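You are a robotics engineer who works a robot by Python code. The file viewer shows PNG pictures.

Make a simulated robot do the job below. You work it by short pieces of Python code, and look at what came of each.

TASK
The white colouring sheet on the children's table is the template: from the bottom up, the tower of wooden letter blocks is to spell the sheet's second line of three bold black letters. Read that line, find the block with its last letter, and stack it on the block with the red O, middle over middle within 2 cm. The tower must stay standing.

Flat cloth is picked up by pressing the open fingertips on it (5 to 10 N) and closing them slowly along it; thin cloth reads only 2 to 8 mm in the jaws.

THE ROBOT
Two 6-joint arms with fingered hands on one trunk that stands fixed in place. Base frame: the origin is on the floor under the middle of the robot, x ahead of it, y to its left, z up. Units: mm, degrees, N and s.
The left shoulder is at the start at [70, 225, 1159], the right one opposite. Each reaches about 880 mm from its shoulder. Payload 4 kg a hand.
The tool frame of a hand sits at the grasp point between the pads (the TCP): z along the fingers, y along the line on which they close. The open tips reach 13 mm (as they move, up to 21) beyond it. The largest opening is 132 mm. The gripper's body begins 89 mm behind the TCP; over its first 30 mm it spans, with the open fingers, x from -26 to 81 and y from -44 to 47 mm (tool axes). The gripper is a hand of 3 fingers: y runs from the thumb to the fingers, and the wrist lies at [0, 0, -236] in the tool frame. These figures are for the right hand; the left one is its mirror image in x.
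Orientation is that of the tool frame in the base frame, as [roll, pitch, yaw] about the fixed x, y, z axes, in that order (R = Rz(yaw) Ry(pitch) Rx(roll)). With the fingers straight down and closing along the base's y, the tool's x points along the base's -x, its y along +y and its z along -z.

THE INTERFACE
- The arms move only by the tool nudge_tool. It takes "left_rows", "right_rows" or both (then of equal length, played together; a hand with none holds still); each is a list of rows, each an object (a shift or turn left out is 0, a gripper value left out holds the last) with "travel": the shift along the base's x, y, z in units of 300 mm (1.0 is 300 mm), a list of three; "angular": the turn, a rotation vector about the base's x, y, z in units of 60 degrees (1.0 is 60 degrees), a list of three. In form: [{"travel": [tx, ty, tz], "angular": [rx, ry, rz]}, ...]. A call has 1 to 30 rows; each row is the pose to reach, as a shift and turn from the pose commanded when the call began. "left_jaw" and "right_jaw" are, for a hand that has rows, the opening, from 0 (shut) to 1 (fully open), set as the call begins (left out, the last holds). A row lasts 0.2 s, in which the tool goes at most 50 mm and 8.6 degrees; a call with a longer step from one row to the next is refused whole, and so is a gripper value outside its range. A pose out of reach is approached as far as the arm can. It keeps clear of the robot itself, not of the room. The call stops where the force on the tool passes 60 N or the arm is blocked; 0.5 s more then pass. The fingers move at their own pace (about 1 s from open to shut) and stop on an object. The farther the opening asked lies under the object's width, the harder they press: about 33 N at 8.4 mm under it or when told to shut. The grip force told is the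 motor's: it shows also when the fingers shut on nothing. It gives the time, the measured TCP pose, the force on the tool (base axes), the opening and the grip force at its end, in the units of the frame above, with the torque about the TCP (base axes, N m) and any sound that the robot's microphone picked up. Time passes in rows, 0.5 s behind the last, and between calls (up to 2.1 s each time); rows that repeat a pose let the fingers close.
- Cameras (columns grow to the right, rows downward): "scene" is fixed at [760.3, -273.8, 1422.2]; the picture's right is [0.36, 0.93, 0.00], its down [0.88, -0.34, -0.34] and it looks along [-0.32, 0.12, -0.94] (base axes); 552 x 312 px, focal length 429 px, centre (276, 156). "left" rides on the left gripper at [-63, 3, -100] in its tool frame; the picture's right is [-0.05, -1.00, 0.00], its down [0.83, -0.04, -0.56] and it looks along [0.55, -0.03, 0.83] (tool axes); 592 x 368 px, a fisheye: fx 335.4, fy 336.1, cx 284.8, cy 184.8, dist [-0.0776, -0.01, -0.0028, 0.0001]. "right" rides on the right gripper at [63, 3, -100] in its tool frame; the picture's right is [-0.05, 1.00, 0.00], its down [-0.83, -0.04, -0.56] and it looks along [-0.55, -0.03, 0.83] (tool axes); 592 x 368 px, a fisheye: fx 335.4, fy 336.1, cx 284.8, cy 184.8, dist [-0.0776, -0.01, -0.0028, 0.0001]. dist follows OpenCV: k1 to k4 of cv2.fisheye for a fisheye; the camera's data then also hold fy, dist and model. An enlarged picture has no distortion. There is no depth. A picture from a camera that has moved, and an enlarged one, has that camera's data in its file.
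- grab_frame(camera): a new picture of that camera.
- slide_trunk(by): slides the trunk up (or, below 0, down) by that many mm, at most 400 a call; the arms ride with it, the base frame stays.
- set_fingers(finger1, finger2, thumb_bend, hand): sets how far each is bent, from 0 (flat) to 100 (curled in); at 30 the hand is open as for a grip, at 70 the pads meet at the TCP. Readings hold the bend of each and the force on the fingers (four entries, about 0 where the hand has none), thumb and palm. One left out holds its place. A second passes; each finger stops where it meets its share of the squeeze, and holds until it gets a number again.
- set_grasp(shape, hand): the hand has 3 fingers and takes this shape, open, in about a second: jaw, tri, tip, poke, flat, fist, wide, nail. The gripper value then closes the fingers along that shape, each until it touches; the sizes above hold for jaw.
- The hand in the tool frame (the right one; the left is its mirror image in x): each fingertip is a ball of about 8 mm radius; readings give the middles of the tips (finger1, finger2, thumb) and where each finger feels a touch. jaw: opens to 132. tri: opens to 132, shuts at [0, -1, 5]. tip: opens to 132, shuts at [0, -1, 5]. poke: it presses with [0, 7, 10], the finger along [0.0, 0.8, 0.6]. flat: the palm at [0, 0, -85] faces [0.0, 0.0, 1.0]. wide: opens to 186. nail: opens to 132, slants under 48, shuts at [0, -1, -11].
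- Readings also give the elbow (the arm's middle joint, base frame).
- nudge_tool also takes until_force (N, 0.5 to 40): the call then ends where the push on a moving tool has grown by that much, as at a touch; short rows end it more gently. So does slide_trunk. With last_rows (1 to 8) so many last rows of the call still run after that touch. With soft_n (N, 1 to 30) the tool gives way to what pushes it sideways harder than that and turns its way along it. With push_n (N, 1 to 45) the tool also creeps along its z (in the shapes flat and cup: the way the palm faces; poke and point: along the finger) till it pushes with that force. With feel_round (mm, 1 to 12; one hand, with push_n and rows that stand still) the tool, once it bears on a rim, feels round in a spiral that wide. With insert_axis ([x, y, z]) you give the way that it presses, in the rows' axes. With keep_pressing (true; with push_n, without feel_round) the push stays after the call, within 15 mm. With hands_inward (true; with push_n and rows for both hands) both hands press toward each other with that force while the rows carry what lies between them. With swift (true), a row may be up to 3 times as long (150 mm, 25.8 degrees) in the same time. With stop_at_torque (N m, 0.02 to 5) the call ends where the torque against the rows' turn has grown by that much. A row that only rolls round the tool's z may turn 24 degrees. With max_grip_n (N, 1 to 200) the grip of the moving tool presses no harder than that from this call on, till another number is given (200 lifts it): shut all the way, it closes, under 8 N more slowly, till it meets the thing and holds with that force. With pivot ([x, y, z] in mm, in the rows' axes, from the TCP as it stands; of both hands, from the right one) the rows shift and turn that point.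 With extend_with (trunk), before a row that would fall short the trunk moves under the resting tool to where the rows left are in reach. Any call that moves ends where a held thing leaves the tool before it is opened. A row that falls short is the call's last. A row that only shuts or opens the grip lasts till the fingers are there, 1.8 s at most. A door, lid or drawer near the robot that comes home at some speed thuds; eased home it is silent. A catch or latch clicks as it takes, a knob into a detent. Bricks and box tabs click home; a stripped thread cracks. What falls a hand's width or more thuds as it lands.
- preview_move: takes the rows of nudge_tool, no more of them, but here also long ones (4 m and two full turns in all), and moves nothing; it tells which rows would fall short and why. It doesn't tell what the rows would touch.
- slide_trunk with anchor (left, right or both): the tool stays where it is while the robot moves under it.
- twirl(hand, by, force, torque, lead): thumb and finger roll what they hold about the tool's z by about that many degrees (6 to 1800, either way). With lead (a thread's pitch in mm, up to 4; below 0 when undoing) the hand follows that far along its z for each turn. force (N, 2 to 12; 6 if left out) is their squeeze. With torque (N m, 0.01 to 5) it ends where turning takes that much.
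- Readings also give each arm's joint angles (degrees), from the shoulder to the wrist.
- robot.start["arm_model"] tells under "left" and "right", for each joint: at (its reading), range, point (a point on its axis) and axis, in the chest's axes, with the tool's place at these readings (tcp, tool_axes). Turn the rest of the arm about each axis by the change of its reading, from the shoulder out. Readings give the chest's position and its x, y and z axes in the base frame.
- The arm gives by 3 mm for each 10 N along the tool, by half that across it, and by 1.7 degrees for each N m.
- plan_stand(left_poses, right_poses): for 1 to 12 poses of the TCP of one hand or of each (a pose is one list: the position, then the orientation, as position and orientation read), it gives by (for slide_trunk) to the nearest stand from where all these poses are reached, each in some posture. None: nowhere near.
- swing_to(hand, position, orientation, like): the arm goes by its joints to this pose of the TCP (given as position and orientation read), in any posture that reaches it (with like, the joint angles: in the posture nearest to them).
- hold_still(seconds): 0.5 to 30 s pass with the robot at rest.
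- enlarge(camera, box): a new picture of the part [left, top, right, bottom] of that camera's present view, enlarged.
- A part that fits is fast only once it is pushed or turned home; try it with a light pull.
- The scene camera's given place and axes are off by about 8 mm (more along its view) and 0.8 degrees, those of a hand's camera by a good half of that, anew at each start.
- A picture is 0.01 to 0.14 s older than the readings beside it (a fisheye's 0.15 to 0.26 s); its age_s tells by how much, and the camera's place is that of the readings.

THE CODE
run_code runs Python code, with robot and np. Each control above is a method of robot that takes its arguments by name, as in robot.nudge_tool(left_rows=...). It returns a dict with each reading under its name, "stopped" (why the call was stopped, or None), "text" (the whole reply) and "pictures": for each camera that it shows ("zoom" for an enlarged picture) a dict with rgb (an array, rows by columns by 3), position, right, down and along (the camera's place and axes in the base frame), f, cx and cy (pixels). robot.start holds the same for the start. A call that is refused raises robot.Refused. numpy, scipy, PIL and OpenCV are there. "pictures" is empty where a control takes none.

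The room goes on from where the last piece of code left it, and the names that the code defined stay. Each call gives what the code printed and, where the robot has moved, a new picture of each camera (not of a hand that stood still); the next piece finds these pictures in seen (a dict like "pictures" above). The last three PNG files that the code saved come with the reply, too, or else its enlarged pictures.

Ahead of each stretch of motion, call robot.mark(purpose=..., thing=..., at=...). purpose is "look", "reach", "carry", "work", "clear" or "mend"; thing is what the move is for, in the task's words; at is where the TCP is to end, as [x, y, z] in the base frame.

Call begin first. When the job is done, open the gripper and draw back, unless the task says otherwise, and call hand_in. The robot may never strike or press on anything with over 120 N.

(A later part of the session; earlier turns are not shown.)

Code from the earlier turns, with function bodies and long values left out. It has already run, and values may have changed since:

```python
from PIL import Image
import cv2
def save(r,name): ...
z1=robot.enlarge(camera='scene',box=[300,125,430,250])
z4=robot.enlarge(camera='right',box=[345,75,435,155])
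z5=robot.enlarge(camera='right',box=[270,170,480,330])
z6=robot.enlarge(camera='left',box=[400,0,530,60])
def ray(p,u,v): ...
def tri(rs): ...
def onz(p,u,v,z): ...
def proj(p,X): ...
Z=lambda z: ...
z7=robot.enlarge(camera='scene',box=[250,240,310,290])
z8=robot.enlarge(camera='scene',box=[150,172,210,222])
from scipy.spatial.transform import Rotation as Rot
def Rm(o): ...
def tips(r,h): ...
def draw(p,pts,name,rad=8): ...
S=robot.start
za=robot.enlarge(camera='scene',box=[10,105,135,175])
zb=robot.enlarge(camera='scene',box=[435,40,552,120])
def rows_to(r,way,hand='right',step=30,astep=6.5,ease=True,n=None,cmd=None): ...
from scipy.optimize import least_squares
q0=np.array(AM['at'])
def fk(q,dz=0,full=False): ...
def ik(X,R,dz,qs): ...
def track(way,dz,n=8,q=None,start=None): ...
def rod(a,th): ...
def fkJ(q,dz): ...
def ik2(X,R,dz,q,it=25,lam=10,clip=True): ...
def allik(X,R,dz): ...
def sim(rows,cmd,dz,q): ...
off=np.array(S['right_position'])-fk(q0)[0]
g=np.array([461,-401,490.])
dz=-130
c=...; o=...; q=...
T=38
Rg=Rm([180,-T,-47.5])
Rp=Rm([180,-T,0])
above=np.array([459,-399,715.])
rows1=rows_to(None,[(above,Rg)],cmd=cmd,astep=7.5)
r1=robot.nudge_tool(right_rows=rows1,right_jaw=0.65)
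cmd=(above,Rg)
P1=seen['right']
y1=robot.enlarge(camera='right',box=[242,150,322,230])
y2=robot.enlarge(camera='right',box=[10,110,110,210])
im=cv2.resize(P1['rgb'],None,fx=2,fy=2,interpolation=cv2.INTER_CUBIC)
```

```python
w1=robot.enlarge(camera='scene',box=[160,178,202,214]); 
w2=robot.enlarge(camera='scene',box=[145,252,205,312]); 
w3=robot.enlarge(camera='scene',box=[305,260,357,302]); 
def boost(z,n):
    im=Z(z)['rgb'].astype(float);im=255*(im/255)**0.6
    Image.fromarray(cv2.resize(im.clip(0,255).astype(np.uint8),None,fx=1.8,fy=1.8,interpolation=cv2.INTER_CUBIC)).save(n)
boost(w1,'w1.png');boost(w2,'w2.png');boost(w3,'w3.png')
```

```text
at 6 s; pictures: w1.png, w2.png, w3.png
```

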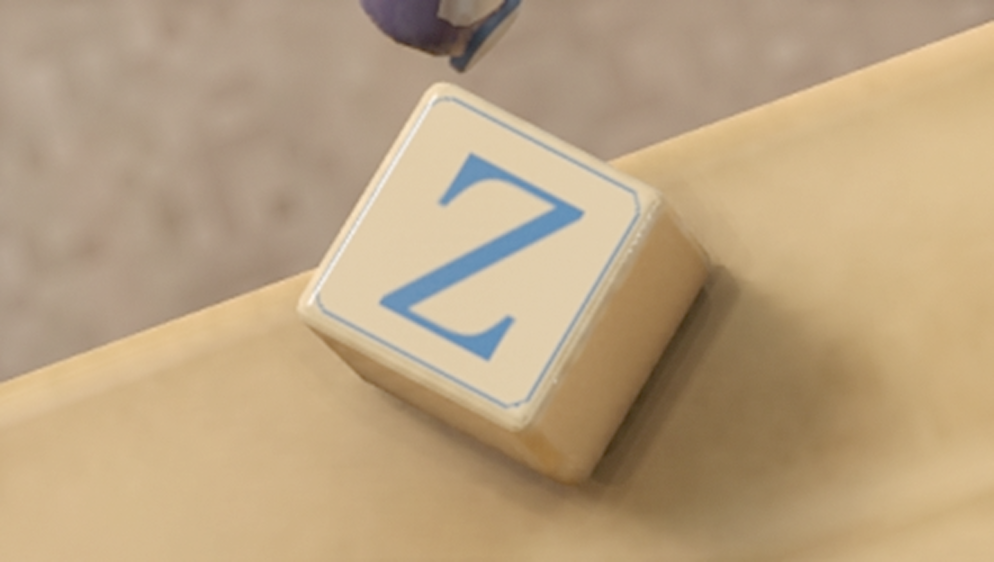

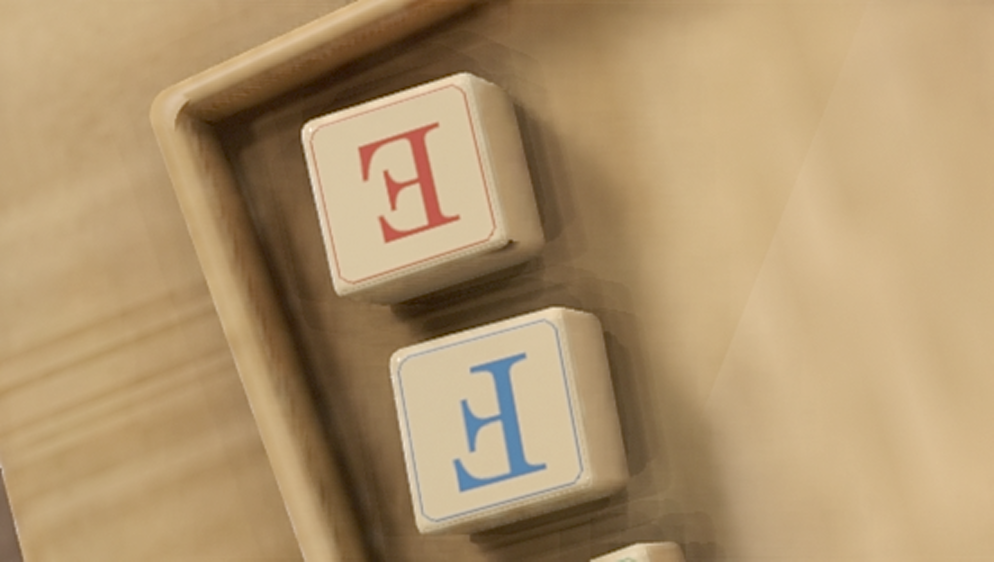

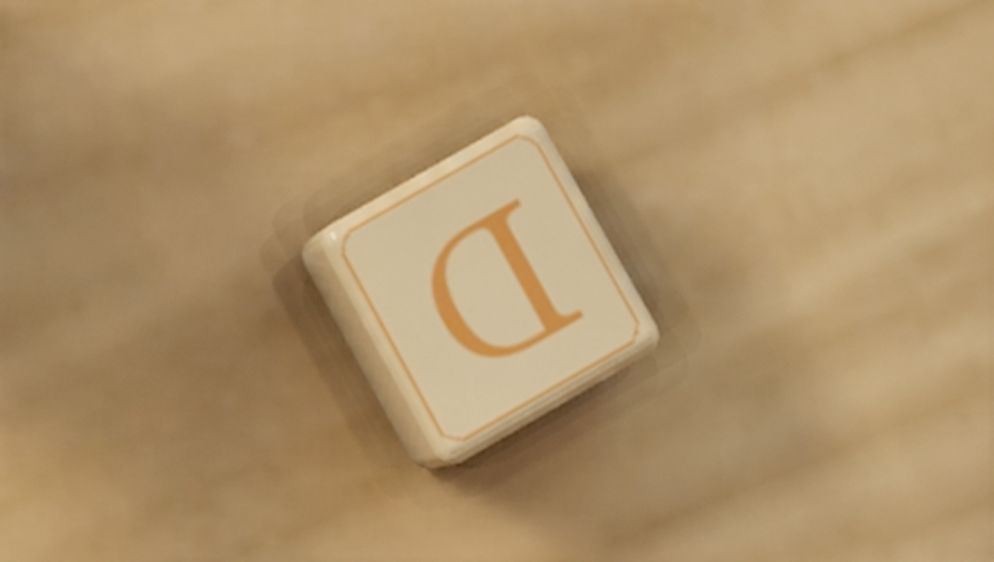

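```python
np.set_printoptions(precision=2,suppress=True)
def adj(p,c):
    """camera with mount offset c (shift 3, turn 3 in degrees, in its own axes)"""
    M=np.array([p['right'],p['down'],p['along']]).T
    M2=M@Rot.from_rotvec(np.radians(c[3:])).as_matrix()
    q=dict(p);q.update(position=p['position']+M@c[:3],right=M2[:,0],down=M2[:,1],along=M2[:,2]);return q
def sq(cx,cy,yaw,z,s):
    a=np.radians(yaw+np.array([135+90,135,45,-45]));return np.c_[cx+s/2**.5*np.cos(a),cy+s/2**.5*np.sin(a),np.full(4,z)]
P0=S['pictures']['right'];L0=S['pictures']['left'];SC=S['pictures']['scene']
# Z frame corners in the order -x,+y,+x,-y (yaw -47.5); O in the order (-,-),(-,+),(+,+),(+,-)
obsZ=[('r',Z(z4),[(316,245),(415,369),(263,485),(162,369)]),
      ('r',Z(y1),[(422,405),(186,409),(181,170),(417,166)]),
      ('s',Z(z8),[(261,76),(341,116),(293,202),(208,160)])]
obsO=[('r',Z(y2),[(384,295),(312,380),(242,315),(314,234)]),
      ('s',Z(z7),[(193,110),(295,75),(333,180),(231,219)])]
obsTip=[('r',P1,tips(r1,'right'),[(415,125),(408,180),(140,165)],2.0),
        ('s',Z(za),tips(S,'right'),[(466,97),(480,147),(105,248)],5),
        ('s',Z(zb),tips(S,'left')[[0,2]],[(463,161),(171,243)],5)]
sheet=[[('s',Z(z1),(396,216)),('l',Z(z6),(127,115))],[('s',Z(z1),(264,287)),('l',Z(z6),(494,89))],
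       [('s',Z(z1),(274,21)),('l',L0,(417,126))],[('s',Z(z1),(148,83)),('l',L0,(501,128))]]
free=[[('r',Z(z5),(131,168)) ]] 
def res(x):
    C={'r':x[0:6],'s':x[6:12],'l':x[12:18]};zt,h,s=x[18:21];zb_=x[21:24];ob=x[24:27];sh=x[27:35].reshape(4,2)
    r=[C['r']/([3]*3+[.35]*3),C['l']/([3]*3+[.35]*3),C['s']/([6,6,10]+[.6]*3),[(s/h-0.875)/0.015]]
    for obs,b,z in ((obsZ,zb_,zt+h),(obsO,ob,zt+2*h)):
        for k,p,uv in obs:
            pa=adj(p,C[k])
            for X,u in zip(sq(*b,z,s),uv): r.append((proj(pa,X)-u)/(p['f']*0.002))
    for k,p,Xs,uv,sg in obsTip:
        pa=adj(p,C[k])
        for X,u in zip(Xs,uv): r.append((proj(pa,X)-u)/sg)
    for i,o in enumerate(sheet):
        for k,p,u in o: r.append((proj(adj(p,C[k]),[*sh[i],zt])-u)/(p['f']*0.003))
    return np.concatenate([np.ravel(a) for a in r])
x0=np.r_[np.zeros(18),460,40,35,461,-401,-47.5,675,-245,0,676,86,691,-49,469,64,483,-71]
sol=least_squares(res,x0);x=sol.x
sd=np.sqrt(np.diag(np.linalg.inv(sol.jac.T@sol.jac)))
print(sol.cost,x[:6],x[6:12],x[12:18]);print('table,h,frame',x[18:21],sd[18:21]);print('Z',x[21:24],sd[21:24]);print('O',x[24:27],sd[24:27]);print(sol.fun.round(1))
```

```text
17.00685722450039 [ 2.55  5.02  3.48  0.56  0.46 -0.19] [-2.17  1.66 -9.63 -0.38 -0.51  0.02] [-0.8   0.23  0.65 -0.   -0.14  0.03]
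table,h,frame [465.42  40.04  34.95] [1.86 0.74 0.29]
Z [ 460.94 -399.14  -48.23] [0.51 0.34 0.57]
O [ 683.85 -250.79    0.54] [1.3  1.14 0.69]
[ 0.9  1.7  1.2  1.6  1.3 -0.5 -0.3  0.1  0.2 -0.  -0.4  0.1 -0.4  0.3
 -1.  -0.6 -0.9  0.  -0.1 -0.1 -0.2  0.3  0.4  0.5 -0.1  0.  -0.3 -0.1
 -0.6 -0.2 -0.5  0.1  0.3 -0.1  0.1 -0.5 -0.5  0.1  0.1 -0.4 -0.1 -0.2
 -0.4  0.7  2.4  1.6 -0.4 -0.5 -1.4 -1.6 -0.4 -0.   1.1 -0.4  0.1  0.1
 -0.3  0.2  0.2  0.  -0.4 -0.8  1.   0.4  0.5  0.3  0.2 -0.   0.2  0.6
 -0.1 -0.1 -0.1  0.5 -0.6  0.2 -0.   0.   0.   0.  -0.2  0.  -0.  -0.1
  0.1 -0.   0.  -0.3  0.5 -0.3  0. ]
at 6 s; pictures: none, as the robot has not moved
```

```python
r2=robot.slide_trunk(by=-135)
print({k:r2[k] for k in ('stopped','right_position','right_orientation','right_force','right_opening','right_fingertips','right_joint angles','left_position','chest position')})
y4=robot.enlarge(camera='right',box=[222,125,342,245]); save(y4,'y4.png')
print({kk:vv for kk,vv in Z(y4).items() if kk!='rgb'})
print([proj(adj(Z(y4),x[:6]),X) for X in sq(*x[21:24],x[18]+x[19],x[20])])
```

```text
{'stopped': None, 'right_position': [454.9, -399.6, 583.1], 'right_orientation': [-179.7, -36.9, -47.4], 'right_force': [0.3, 0.6, -1.1], 'right_opening': 83.3, 'right_fingertips': [[12.3, 51.6, 5.0], [-12.1, 51.3, 4.4], [0.5, -51.8, 3.8]], 'right_joint angles': [108.6, 21.6, 0.0, 119.1, 26.8, 51.1, 90.5], 'left_position': [547.2, 224.9, 594.1], 'chest position': [19.5, 0.3, 1025.1]}
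{'position': array([ 444.1, -396.9,  700.1]), 'right': array([-0.76, -0.65, -0.04]), 'down': array([-0.65,  0.76, -0.06]), 'along': array([ 0.06, -0.02, -1.  ]), 'f': 1610.1, 'cx': 309.8, 'cy': 295.1, 'age_s': 0.182}
[array([389.2 , 398.17]), array([ 94.56, 404.  ]), array([ 91.4 , 112.49]), array([382.48, 105.34])]
at 8 s; pictures: scene, right, left, y4.png
```

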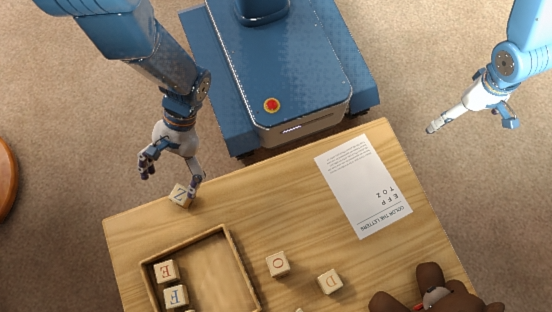

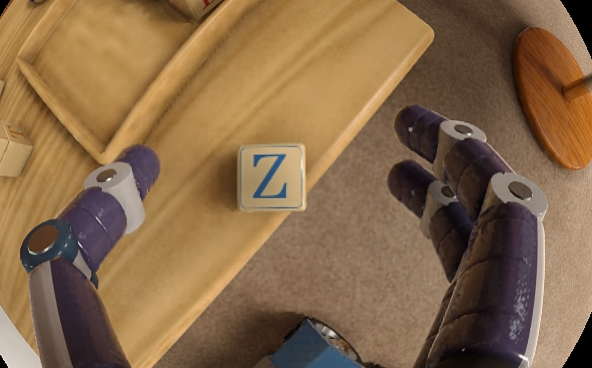

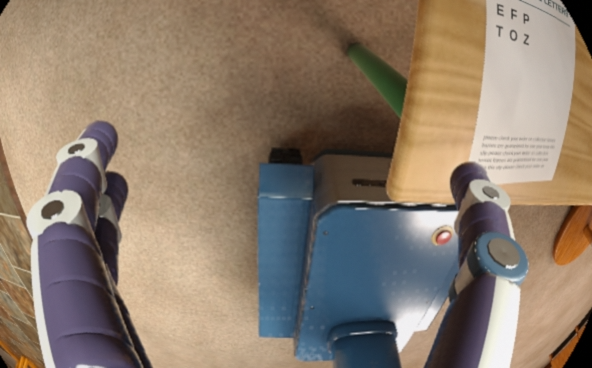

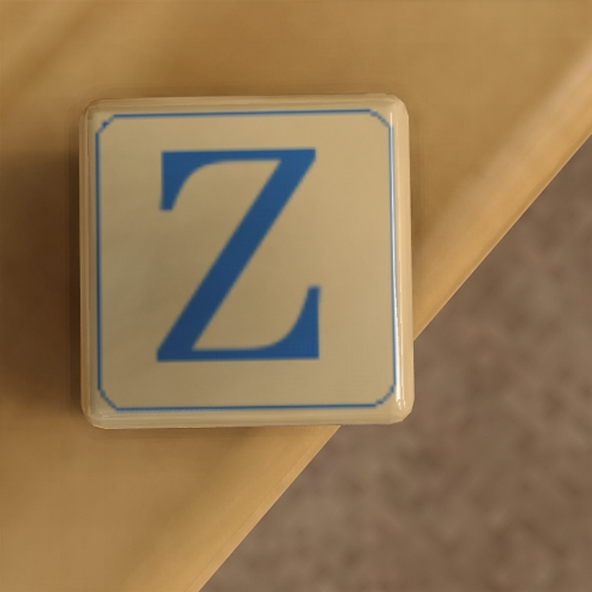

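```python
obsZ.append(('r',Z(y4),[(396,405),(100,410),(98,115),(390,110)]))
sol=least_squares(res,x);x=sol.x
print('table,h,frame',x[18:21],'Z',x[21:24],'O',x[24:27],x[:6])
def now(r): return (np.array(r['right_position'],float),Rm(r['right_orientation']))
def show(r): print({k:r[k] for k in ('stopped','time_s','right_position','right_orientation','right_force','right_torque','right_opening','right_grip_force','right_finger forces','right_fingertips','right_joint angles')}, [l for l in r['text'].split('\n') if 'sound' in l or 'touch' in l])
Rg=Rm([180,-37,x[23]])
g=np.array([x[21],x[22],x[18]+24.5])-4.5*Rg[:,2]
print(g)
robot.mark(purpose='reach',thing='block with the letter Z',at=g.round(0).tolist())
rows=rows_to(None,[(g+[0,0,45],Rg),(g,Rg)],cmd=now(r2),step=18)
r3=robot.nudge_tool(right_rows=rows)
show(r3)
```

```text
table,h,frame [466.34  39.89  34.99] Z [ 460.32 -399.09  -48.3 ] O [ 682.94 -250.93    0.56] [ 1.76  4.61  2.85  0.47  0.62 -0.25]
[ 458.52 -397.07  494.44]
{'stopped': None, 'time_s': 10.1, 'right_position': [459.7, -398.5, 492.5], 'right_orientation': [-180.0, -36.9, -48.6], 'right_force': [-0.3, 0.7, 0.0], 'right_torque': [-0.02, 0.0, 0.01], 'right_opening': 83.3, 'right_grip_force': 0.1, 'right_finger forces': [0.1, 0.0, 0.1, 0.0, 0.0, 0.0], 'right_fingertips': [[12.3, 51.6, 5.0], [-12.1, 51.3, 4.4], [0.5, -51.8, 3.8]], 'right_joint angles': [91.8, 13.8, 0.0, 103.1, 27.8, 47.7, 99.3]} []
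at 10 s; pictures: scene, right
```

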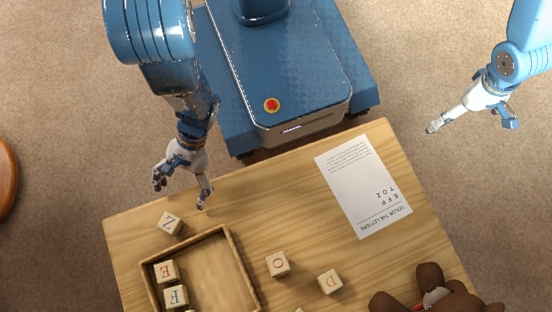

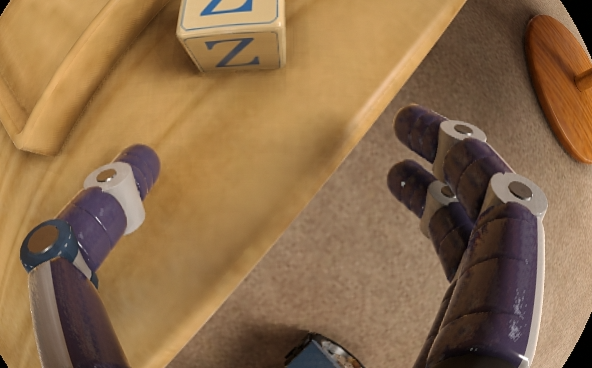

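```python
print(r3['text'])
P3=seen['right']
v1=robot.enlarge(camera='scene',box=[140,200,200,250]); save(v1,'v1.png')
v2=robot.enlarge(camera='right',box=[165,0,305,90]); save(v2,'v2.png')
v3=robot.enlarge(camera='scene',box=[125,170,365,312]); save(v3,'v3.png')
```

```text
time_s: 10.1
left_position: [546.3, 225.7, 593.1]
left_orientation: [-179.9, -0.1, 180.0]
left_force: [0.2, -0.1, -0.4]
left_torque: [0.03, 0.0, -0.03]
left_opening: 131.8
left_grip_force: 0.0
left_shape: jaw
left_bend: [30.0, 30.0, 30.0]
left_finger forces: [0.0, 0.0, 0.0, 0.1, 0.1, 0.1]
left_fingertips: [[-12.0, 74.0, 4.6], [11.6, 73.7, 4.2], [0.4, -74.7, 4.1]]
left_joint angles: [112.3, 0.1, 0.0, 89.5, 0.0, -21.9, 89.9]
left_elbow: [378.5, 228.6, 1122.2]
right_position: [459.7, -398.5, 492.5]
right_orientation: [-180.0, -36.9, -48.6]
right_force: [-0.3, 0.7, 0.0]
right_torque: [-0.02, 0.0, 0.01]
right_opening: 83.3
right_grip_force: 0.1
right_shape: jaw
right_bend: [44.0, 44.0, 45.0]
right_finger forces: [0.1, 0.0, 0.1, 0.0, 0.0, 0.0]
right_fingertips: [[12.3, 51.6, 5.0], [-12.1, 51.3, 4.4], [0.5, -51.8, 3.8]]
right_joint angles: [91.8, 13.8, 0.0, 103.1, 27.8, 47.7, 99.3]
right_elbow: [382.7, -300.2, 1003.8]
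right joints allow a turn about the tool's z of: [70.0, -270.0]
trunk travel left (down, up): [-557.0, 283.0]
chest position: [19.7, 0.1, 1025.1]
chest axes: [[0.9998, 0.0001, -0.0191], [-0.0001, 1.0, 0.0001], [0.0191, -0.0001, 0.9998]]
at 10 s; pictures: v1.png, v2.png, v3.png
```

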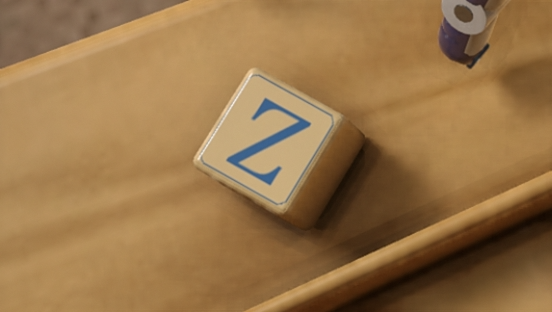

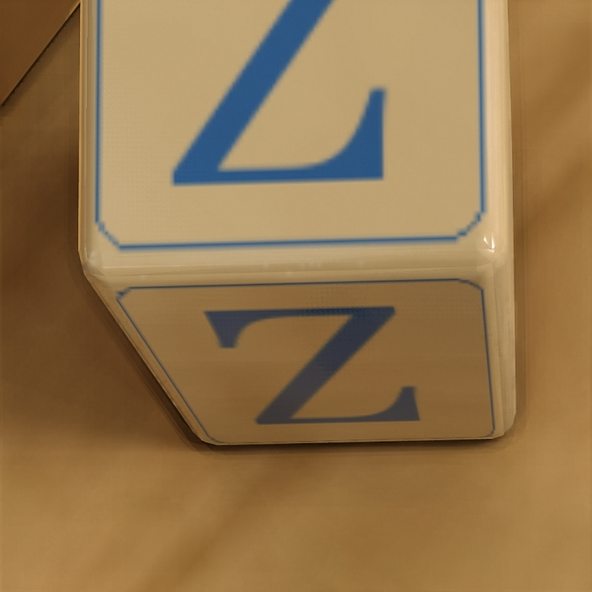

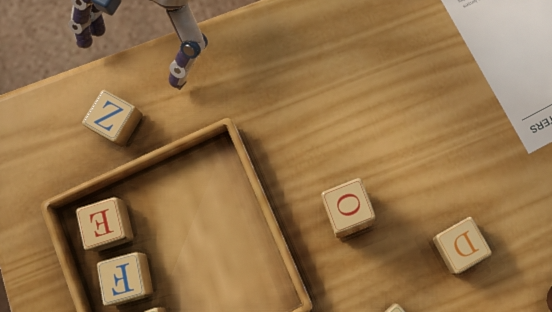

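```python
cr_,cs_=x[:6],x[6:12];zt=x[18];H=x[19];FR=x[20]
a=np.array([onz(adj(Z(v1),cs_),*u,zt+H) for u in [(254,72),(335,115),(283,205),(200,160)]]);print('scene',a,a.mean(0))
a0=np.array([onz(adj(Z(z8),cs_),*u,zt+H) for u in obsZ[2][2]]);print('scene before',a0.mean(0))
b=np.array([onz(adj(Z(v2),cr_),*u,zt+H) for u in [(484,238),(99,248)]]);e=b[1]-b[0]
print('hand',b,np.linalg.norm(e),np.degrees(np.arctan2(e[1],e[0]))-90)
n=np.array([e[1],-e[0],0])/np.linalg.norm(e);Zc=b.mean(0)+n*FR/2;print('centre',Zc)
print('base edge',[onz(adj(Z(v2),cr_),*u,zt) for u in [(510,436),(203,445)]])
# tray
print('tray base outer',[onz(adj(P3,cr_),*u,zt) for u in [(55,152),(100,92),(160,12)]])
print('tray corner top',tri([ray(adj(P3,cr_),20,150),ray(adj(Z(v3),cs_),230,119),ray(adj(P1,cr_),169,179)]))
print('tray corner top 2',tri([ray(adj(Z(z5),cr_),25,153),ray(adj(Z(v3),cs_),42,203),ray(adj(P1,cr_),281,36)]))
im=cv2.resize(P3['rgb'],None,fx=2,fy=2,interpolation=cv2.INTER_CUBIC);Image.fromarray(im).save('p3.png')
```

```text
scene [[ 487.97 -437.6   506.23]
 [ 512.89 -415.4   506.23]
 [ 536.55 -441.21  506.23]
 [ 511.12 -463.78  506.23]] [ 512.13 -439.5   506.23]
scene before [ 460.94 -398.66  506.23]
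hand [[ 489.16 -438.26  506.23]
 [ 516.46 -415.33  506.23]] 35.656375673108116 -49.96328622085145
centre [ 514.07 -440.19  506.23]
base edge [array([ 487.21, -438.35,  466.34]), array([ 516.88, -413.08,  466.34])]
tray base outer [array([ 564.17, -330.41,  466.34]), array([ 560.23, -373.37,  466.34]), array([ 565.52, -427.07,  466.34])]
tray corner top (array([ 558.77, -329.  ,  501.15]), [0.5, 0.1, 0.4])
tray corner top 2 (array([ 571.2 , -526.68,  498.59]), [2.2, 2.0, 2.9])
at 10 s; pictures: p3.png
```

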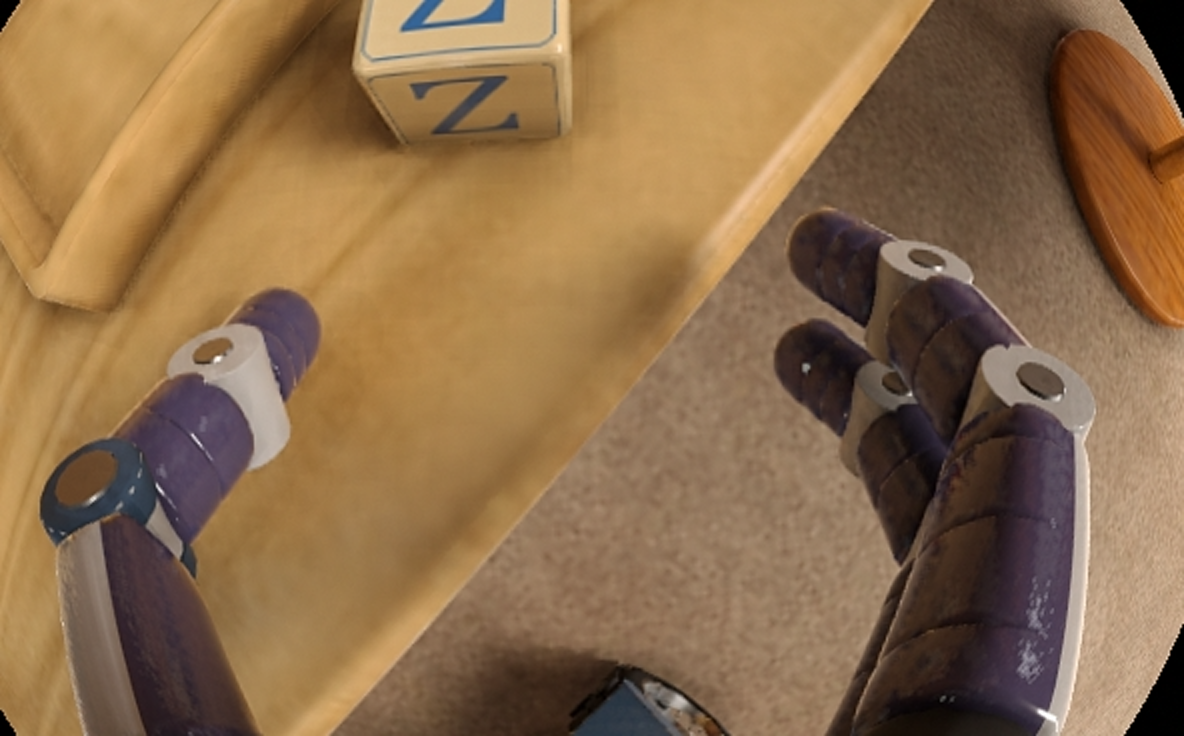

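```python
Zc=np.array([513.4,-440.0]);yawZ=-49.2
Rg=Rm([180,-37,yawZ])
g=np.array([Zc[0],Zc[1],zt+24])-4.5*Rg[:,2]
fw=np.array([np.cos(np.radians(yawZ)),np.sin(np.radians(yawZ)),0])
print(g)
robot.mark(purpose='reach',thing='block with the letter Z',at=g.round(0).tolist())
rows=rows_to(None,[(g-40*fw+[0,0,3],Rg),(g,Rg)],cmd=now(r3),step=12)
r4=robot.nudge_tool(right_rows=rows,right_jaw=0.48)
show(r4)
```

```text
[ 511.63 -437.95  493.94]
{'stopped': None, 'time_s': 12.4, 'right_position': [511.6, -436.9, 494.8], 'right_orientation': [-179.7, -37.2, -49.1], 'right_force': [0.7, 0.0, 0.3], 'right_torque': [-0.04, 0.04, 0.01], 'right_opening': 62.7, 'right_grip_force': 0.0, 'right_finger forces': [0.0, 0.0, 0.0, 0.1, 0.0, 0.0], 'right_fingertips': [[11.5, 39.2, 4.6], [-12.0, 38.1, 5.2], [0.2, -41.1, 3.8]], 'right_joint angles': [92.4, 18.3, 0.0, 92.9, 29.8, 38.8, 91.1]} []
at 12 s; pictures: scene, right
```

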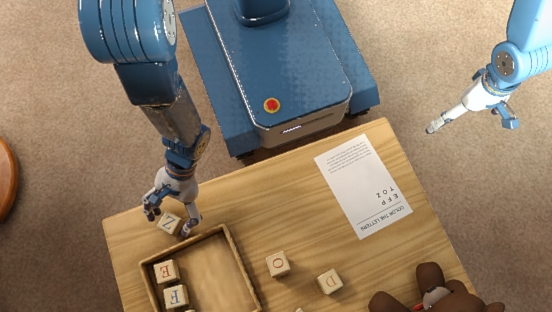

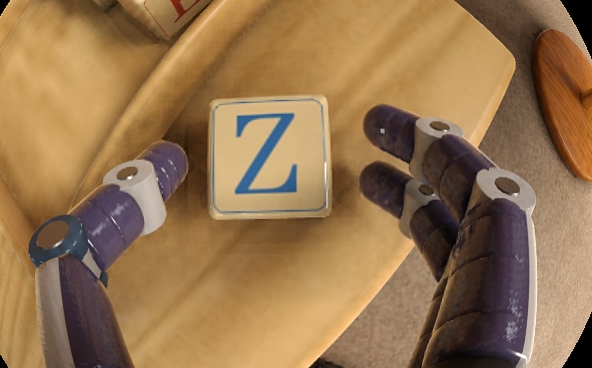

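```python
r5=robot.nudge_tool(right_rows=[{'travel':[0,0,0]}],right_jaw=0.0,max_grip_n=12)
show(r5)
u1=robot.enlarge(camera='right',box=[190,80,350,240]); save(u1,'u1.png')
```

```text
{'stopped': None, 'time_s': 14.2, 'right_position': [512.6, -436.4, 495.6], 'right_orientation': [-179.7, -37.2, -49.1], 'right_force': [-0.5, -0.3, -0.3], 'right_torque': [0.0, 0.0, 0.01], 'right_opening': 35.4, 'right_grip_force': 12.2, 'right_finger forces': [5.6, 5.6, 0.0, 0.0, 11.3, 0.1], 'right_fingertips': [[12.4, 25.8, 4.4], [-12.3, 26.3, 5.4], [0.1, -25.6, 4.2]], 'right_joint angles': [92.4, 18.1, 0.0, 92.8, 30.0, 38.7, 91.1]} ['right_touch: [[12.0, 20.6, 4.6], [-12.4, 21.3, 5.3], [-0.2, -18.5, 3.7]]']
at 14 s; pictures: scene, right, u1.png
```

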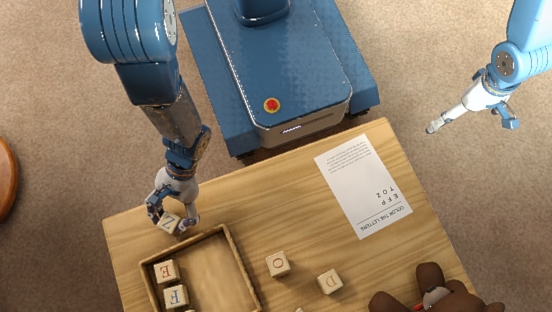

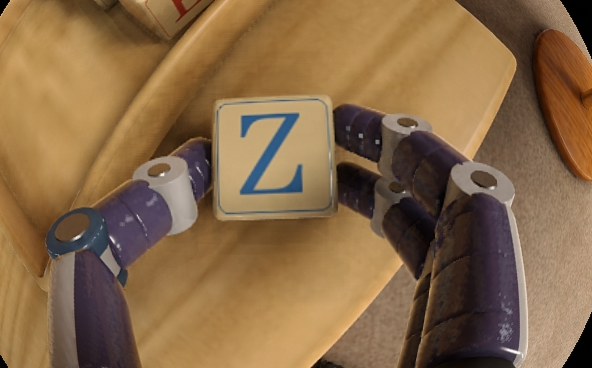

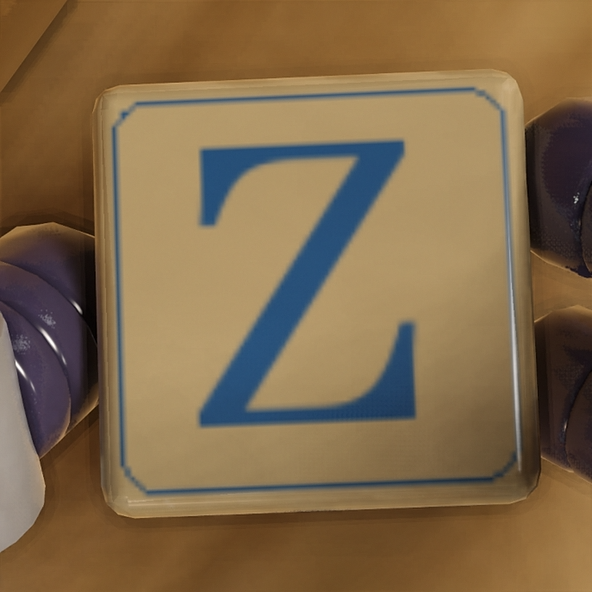

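```python
c4=np.array([onz(adj(Z(u1),cr_),*u,zt+H) for u in [(520,479),(125,495),(113,104),(499,88)]])
e=(c4[2]-c4[1])+(c4[3]-c4[0]);yawB=np.degrees(np.arctan2(e[1],e[0]))
print(c4.mean(0),[np.linalg.norm(c4[i]-c4[(i+1)%4]).round(1) for i in range(4)],yawB)
p5,R5=now(r5)
Btool=R5.T@(np.r_[c4.mean(0)[:2],zt+H/2]-p5);print('block centre in tool',Btool)
Oc=np.array([x[24],x[25],zt+2*H]);yawO=x[26]
Rp=Rot.from_euler('z',yawO-yawB,degrees=True).as_matrix()@R5
place=Oc+[0,0,H/2]-Rp@Btool;print('place',place,Rot.from_matrix(Rp).as_euler('xyz',degrees=True))
Rmid=Rot.from_euler('z',(yawO-yawB)*0.45,degrees=True).as_matrix()@R5
way=[(p5+[0,0,50],R5),([556,-368,612],Rmid),(place+[-42,-14,45],Rp)]
rows=rows_to(None,way,cmd=(p5,R5),step=24,astep=5.5)
print(len(rows),robot.preview_move(right_rows=rows)['text'])
robot.mark(purpose='carry',thing='block with the letter Z',at=place.round(0).tolist())
r6=robot.nudge_tool(right_rows=rows)
show(r6)
```

```text
[ 512.74 -439.19  506.23] [np.float64(35.3), np.float64(35.7), np.float64(35.3), np.float64(35.5)] -48.59798616334291
block centre in tool [-3.88  1.77  8.74]
place [ 680.74 -249.2   575.38] [-179.7   -37.2     0.06]
16 every row is in reach
right fingertips at the last pose, as now bent (base frame): [[651.0, -289.0, 623.0], [632.0, -289.0, 608.0], [640.0, -237.0, 616.0]]
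{'stopped': None, 'time_s': 17.9, 'right_position': [638.4, -264.2, 618.8], 'right_orientation': [-179.8, -37.0, -0.2], 'right_force': [-0.6, -0.3, 0.4], 'right_torque': [-0.02, -0.01, 0.01], 'right_opening': 34.4, 'right_grip_force': 11.8, 'right_finger forces': [5.9, 5.9, 0.0, 0.0, 11.7, 0.0], 'right_fingertips': [[12.4, 25.8, 4.4], [-12.3, 26.3, 5.4], [0.1, -25.6, 4.2]], 'right_joint angles': [112.4, 7.5, 0.0, 99.1, -5.0, 24.8, 87.5]} ['right_touch: [[12.2, 20.0, 5.0], [-11.7, 20.0, 5.4], [0.8, -20.3, 4.0]]']
at 18 s; pictures: scene, right
```

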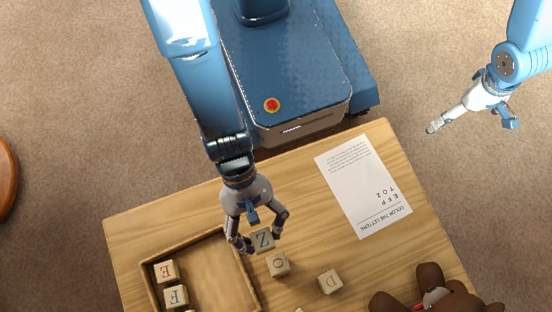

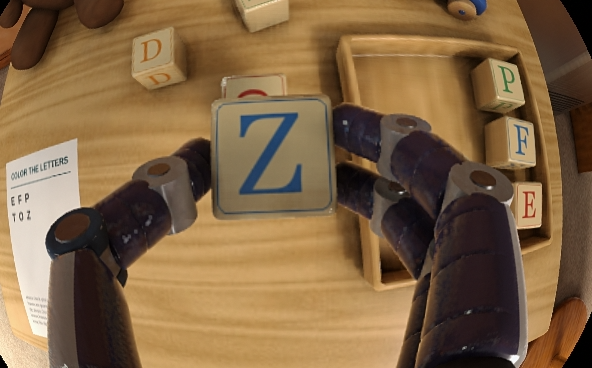

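```python
u2=robot.enlarge(camera='right',box=[190,65,350,225]); save(u2,'u2.png')
u3=robot.enlarge(camera='scene',box=[230,220,310,285]); save(u3,'u3.png')
print('O predicted',[proj(adj(Z(u2),cr_),X) for X in sq(*x[24:27],zt+2*H,FR)],[proj(adj(Z(u3),cs_),X) for X in sq(*x[24:27],zt+2*H,FR)])
p6,R6=now(r6)
c6=(c4-p5)@R5@R6.T+p6
print('Z predicted',[proj(adj(Z(u2),cr_),X) for X in c6],[proj(adj(Z(u3),cs_),X) for X in c6])
```

```text
O predicted [array([353.75, 263.98]), array([145.84, 275.22]), array([138.13,  72.24]), array([343.53,  60.43])] [array([259.69, 184.65]), array([336.94, 153.43]), array([368.22, 232.78]), array([290.11, 264.78])]
Z predicted [array([515.98, 511.64]), array([133.35, 527.28]), array([121.71, 148.87]), array([495.77, 133.24])] [array([178.27,  69.8 ]), array([263.39,  37.05]), array([296.55, 123.53]), array([210.13, 156.67])]
at 18 s; pictures: u2.png, u3.png
```

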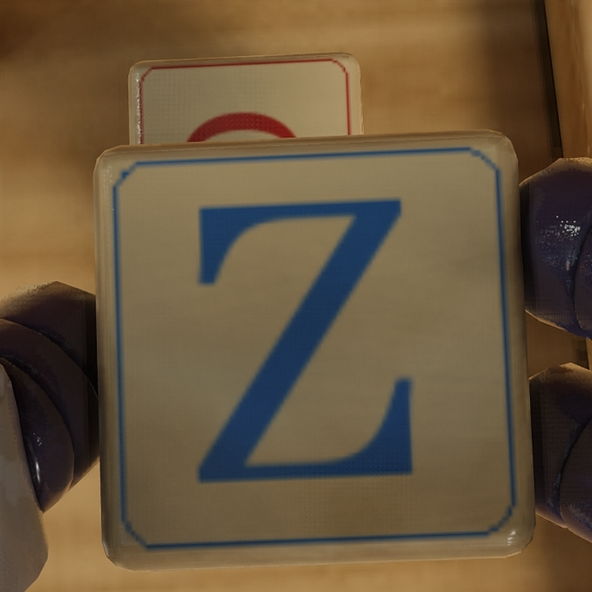

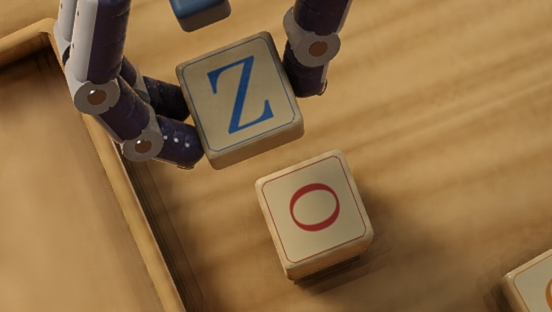

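```python
pa=adj(Z(u2),cr_)
zs=[(516,533),(124,548),(113,166),(496,148)]
def rs(v): return np.concatenate([proj(pa,X)-u for X,u in zip(sq(v[0],v[1],v[2],v[3],35.45),zs)])
fz=least_squares(rs,[640,-266,0,630]).x;print('Z top',fz)
ob=np.array([onz(pa,*u,zt+2*H) for u in [(140,68),(347,59)]]);e=ob[0]-ob[1]
yo=np.degrees(np.arctan2(e[1],e[0]))-90
oc=ob.mean(0)-np.array([np.cos(np.radians(yo)),np.sin(np.radians(yo)),0])*np.linalg.norm(e)/2;print('O',oc,yo,np.linalg.norm(e))
sz=np.array([onz(adj(Z(u3),cs_),*u,fz[3]) for u in [(182,68),(266,36),(299,121),(213,154)]]).mean(0)
so=np.array([onz(adj(Z(u3),cs_),*u,zt+2*H) for u in [(260,184),(337,153),(368,233),(290,265)]]).mean(0)
d_hand=oc[:2]-fz[:2];d_scene=(so-sz)[:2];print(d_hand,d_scene)
d=0.6*d_hand+0.4*d_scene
zplace=p5[2]+2*H
target=np.r_[p6[:2]+d,zplace];print(target)
Rp=Rot.from_euler('z',0.5*(yo+yawO)-fz[2],degrees=True).as_matrix()@R6
robot.mark(purpose='carry',thing='block with the letter Z',at=target.round(0).tolist())
rows=rows_to(None,[(target+[-8,-3,28],Rp),(target+[0,0,12],Rp)],cmd=(p6,R6),step=14)
r7=robot.nudge_tool(right_rows=rows);show(r7)
p7,R7=now(r7)
dxy=target[:2]-p7[:2]
if r7['stopped'] is None and np.linalg.norm(dxy)<5:
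    depth=p7[2]-(zplace-5);n=int(np.ceil(depth/2))
    rows=[{'travel':(np.r_[dxy*min(1,(k+1)/3),-depth*(k+1)/n]/300).tolist()} for k in range(n)]
    r8=robot.nudge_tool(right_rows=rows,until_force=2.0);show(r8)
```

```text
Z top [ 638.62 -265.54    0.07  631.25]
O [ 683.29 -251.15  546.13] -0.2633192137252678 35.25136106918928
[44.67 14.39] [42.29 13.73]
[ 682.12 -250.07  575.38]
{'stopped': None, 'time_s': 20.0, 'right_position': [682.3, -249.1, 587.6], 'right_orientation': [180.0, -37.5, 0.3], 'right_force': [0.2, 0.6, -0.1], 'right_torque': [-0.01, 0.03, 0.01], 'right_opening': 34.4, 'right_grip_force': 12.1, 'right_finger forces': [5.9, 5.9, 0.0, 0.1, 11.8, 0.1], 'right_fingertips': [[12.4, 25.8, 4.4], [-12.3, 26.3, 5.4], [0.1, -25.6, 4.2]], 'right_joint angles': [104.1, 3.7, 0.0, 84.7, -5.2, 19.1, 91.4]} ['right_touch: [[12.0, 19.7, 4.7], [-11.7, 20.2, 5.2], [0.5, -20.0, 4.2]]']
{'stopped': "stopped in row 9 (right hand): the force on the tool changed by as much as was asked; the commanded pose now lies on the row's line, as far along as the tool got", 'time_s': 22.4, 'right_position': [681.6, -250.7, 574.2], 'right_orientation': [180.0, -37.5, 0.3], 'right_force': [-0.2, 0.4, -0.2], 'right_torque': [-0.02, 0.01, 0.0], 'right_opening': 34.4, 'right_grip_force': 12.1, 'right_finger forces': [5.9, 5.9, 0.1, 0.1, 11.9, 0.1], 'right_fingertips': [[12.4, 25.8, 4.4], [-12.3, 26.3, 5.4], [0.1, -25.6, 4.2]], 'right_joint angles': [101.9, 3.8, 0.0, 82.7, -5.8, 19.2, 91.8]} ['right_touch: [[12.5, 20.1, 5.1], [-12.4, 20.4, 5.3], [-0.2, -20.6, 4.1]]']
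at 22 s; pictures: scene, right
```

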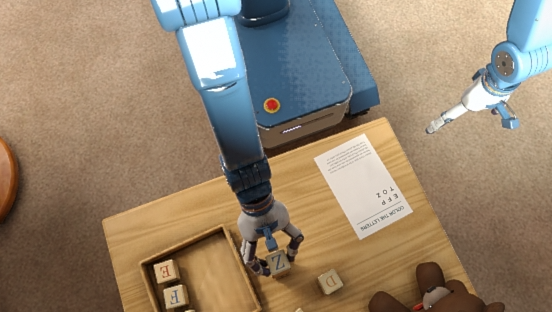

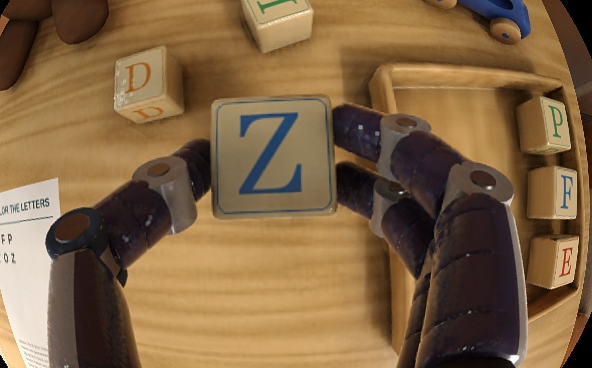

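```python
u4=robot.enlarge(camera='scene',box=[250,240,310,290])
im=Z(u4)['rgb'].copy()
for k in (1,2,3):
    print(k,[proj(adj(Z(u4),cs_),X).round(0) for X in sq(*x[24:27],zt+k*H,FR)])
Image.fromarray(cv2.resize(im,None,fx=1.5,fy=1.5,interpolation=cv2.INTER_CUBIC)).save('u4.png')
```

```text
1 [array([196., 128.]), array([292.,  89.]), array([331., 188.]), array([234., 228.])]
2 [array([192., 115.]), array([293.,  75.]), array([333., 178.]), array([232., 219.])]
3 [array([189., 101.]), array([294.,  59.]), array([336., 166.]), array([230., 210.])]
at 22 s; pictures: u4.png
```

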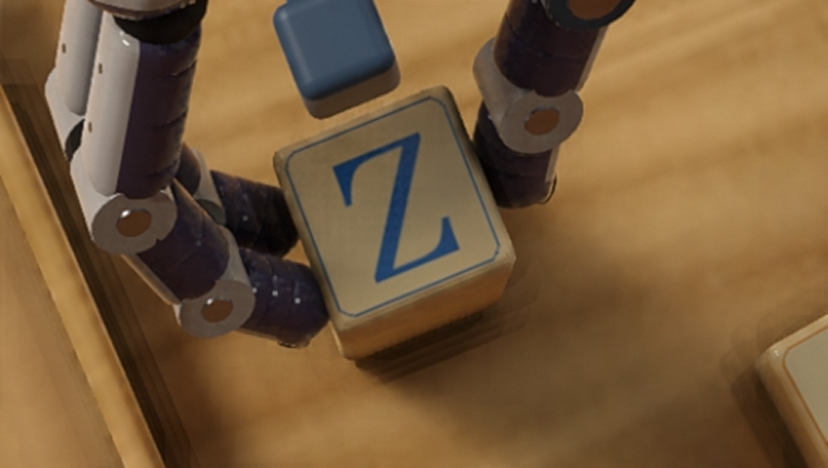

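```python
p8,R8=now(r8)
end=p8+[-95,0,115]
robot.mark(purpose='clear',thing='block with the letter Z',at=end.round(0).tolist())
r9=robot.nudge_tool(right_rows=[{'travel':[0,0,0]}],right_jaw=0.62);show(r9)
if r9['right_opening']>65:
    rows=rows_to(None,[(p8+[-25,0,40],R8),(end,R8)],cmd=(p8,R8),step=22)
    r10=robot.nudge_tool(right_rows=rows,right_jaw=1.0);show(r10)
```

```text
{'stopped': None, 'time_s': 23.6, 'right_position': [681.7, -250.7, 574.3], 'right_orientation': [180.0, -37.5, 0.3], 'right_force': [-0.7, -0.9, 0.3], 'right_torque': [-0.02, -0.02, -0.01], 'right_opening': 80.2, 'right_grip_force': 0.1, 'right_finger forces': [0.0, 0.0, 0.0, 0.0, 0.1, 0.0], 'right_fingertips': [[12.4, 48.4, 5.9], [-12.1, 48.1, 5.0], [0.2, -49.3, 3.6]], 'right_joint angles': [101.9, 3.8, 0.0, 82.7, -5.8, 19.3, 91.8]} []
{'stopped': None, 'time_s': 25.8, 'right_position': [586.0, -251.3, 688.7], 'right_orientation': [-179.9, -37.5, 0.3], 'right_force': [-0.1, -0.3, -0.4], 'right_torque': [0.0, 0.0, 0.04], 'right_opening': 131.5, 'right_grip_force': 0.0, 'right_finger forces': [0.0, 0.0, 0.1, 0.0, 0.1, 0.0], 'right_fingertips': [[12.1, 74.6, 5.4], [-12.0, 74.3, 5.7], [0.0, -75.9, 4.2]], 'right_joint angles': [126.8, 7.6, 0.0, 117.7, -0.9, 29.3, 83.0]} []
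at 26 s; pictures: scene, right
```

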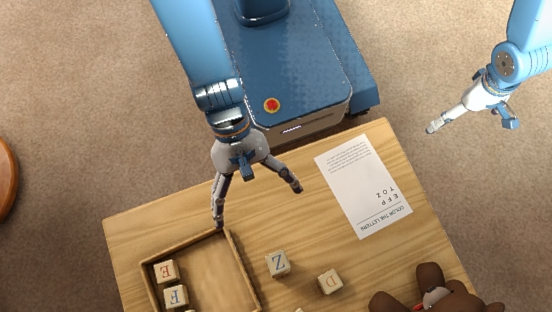

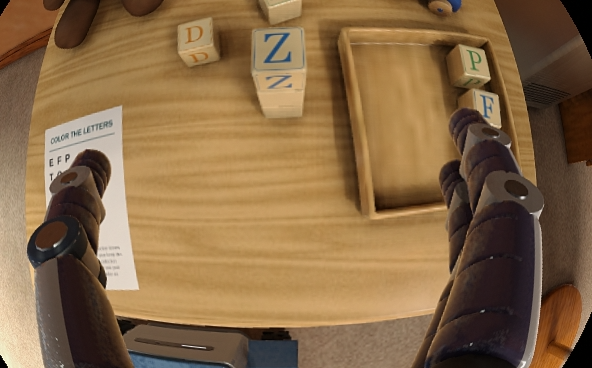

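```python
f1=robot.enlarge(camera='right',box=[225,15,335,125]); save(f1,'f1.png')
f2=robot.enlarge(camera='scene',box=[250,240,310,290]); save(f2,'f2.png')
f3=robot.grab_frame(camera='scene')
Image.fromarray(np.vstack([SC['rgb'],f3['pictures']['scene']['rgb']])).save('f3.png')
print([proj(adj(Z(f1),cr_),X).round(0) for X in sq(*x[24:27],zt+3*H,FR)])
print([proj(adj(Z(f2),cs_),X).round(0) for X in sq(*x[24:27],zt+3*H,FR)])
```

```text
[array([407., 318.]), array([175., 330.]), array([167., 107.]), array([397.,  95.])]
[array([189., 101.]), array([294.,  59.]), array([336., 166.]), array([230., 210.])]
at 26 s; pictures: f1.png, f2.png, f3.png
```

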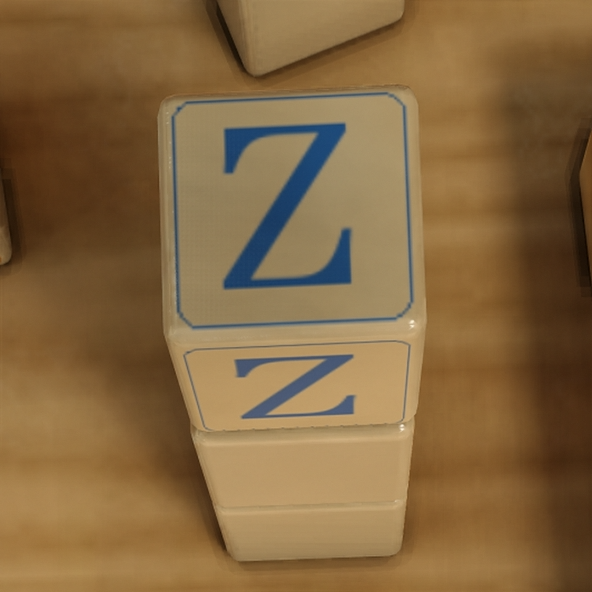

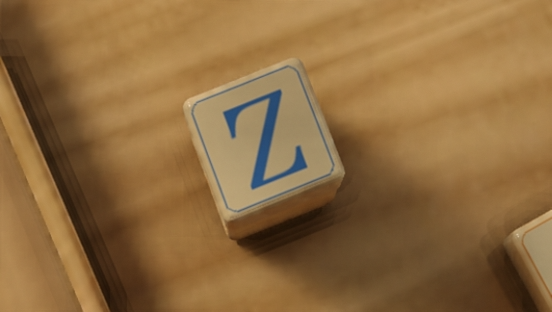

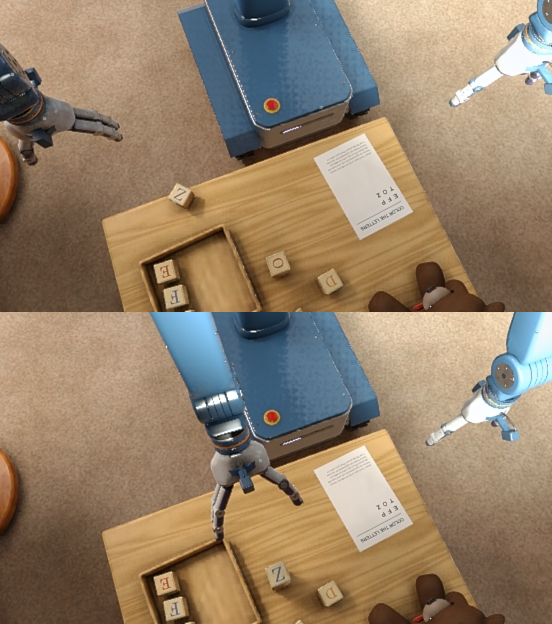

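Request:
hand_in()

```text
Handed in.
```

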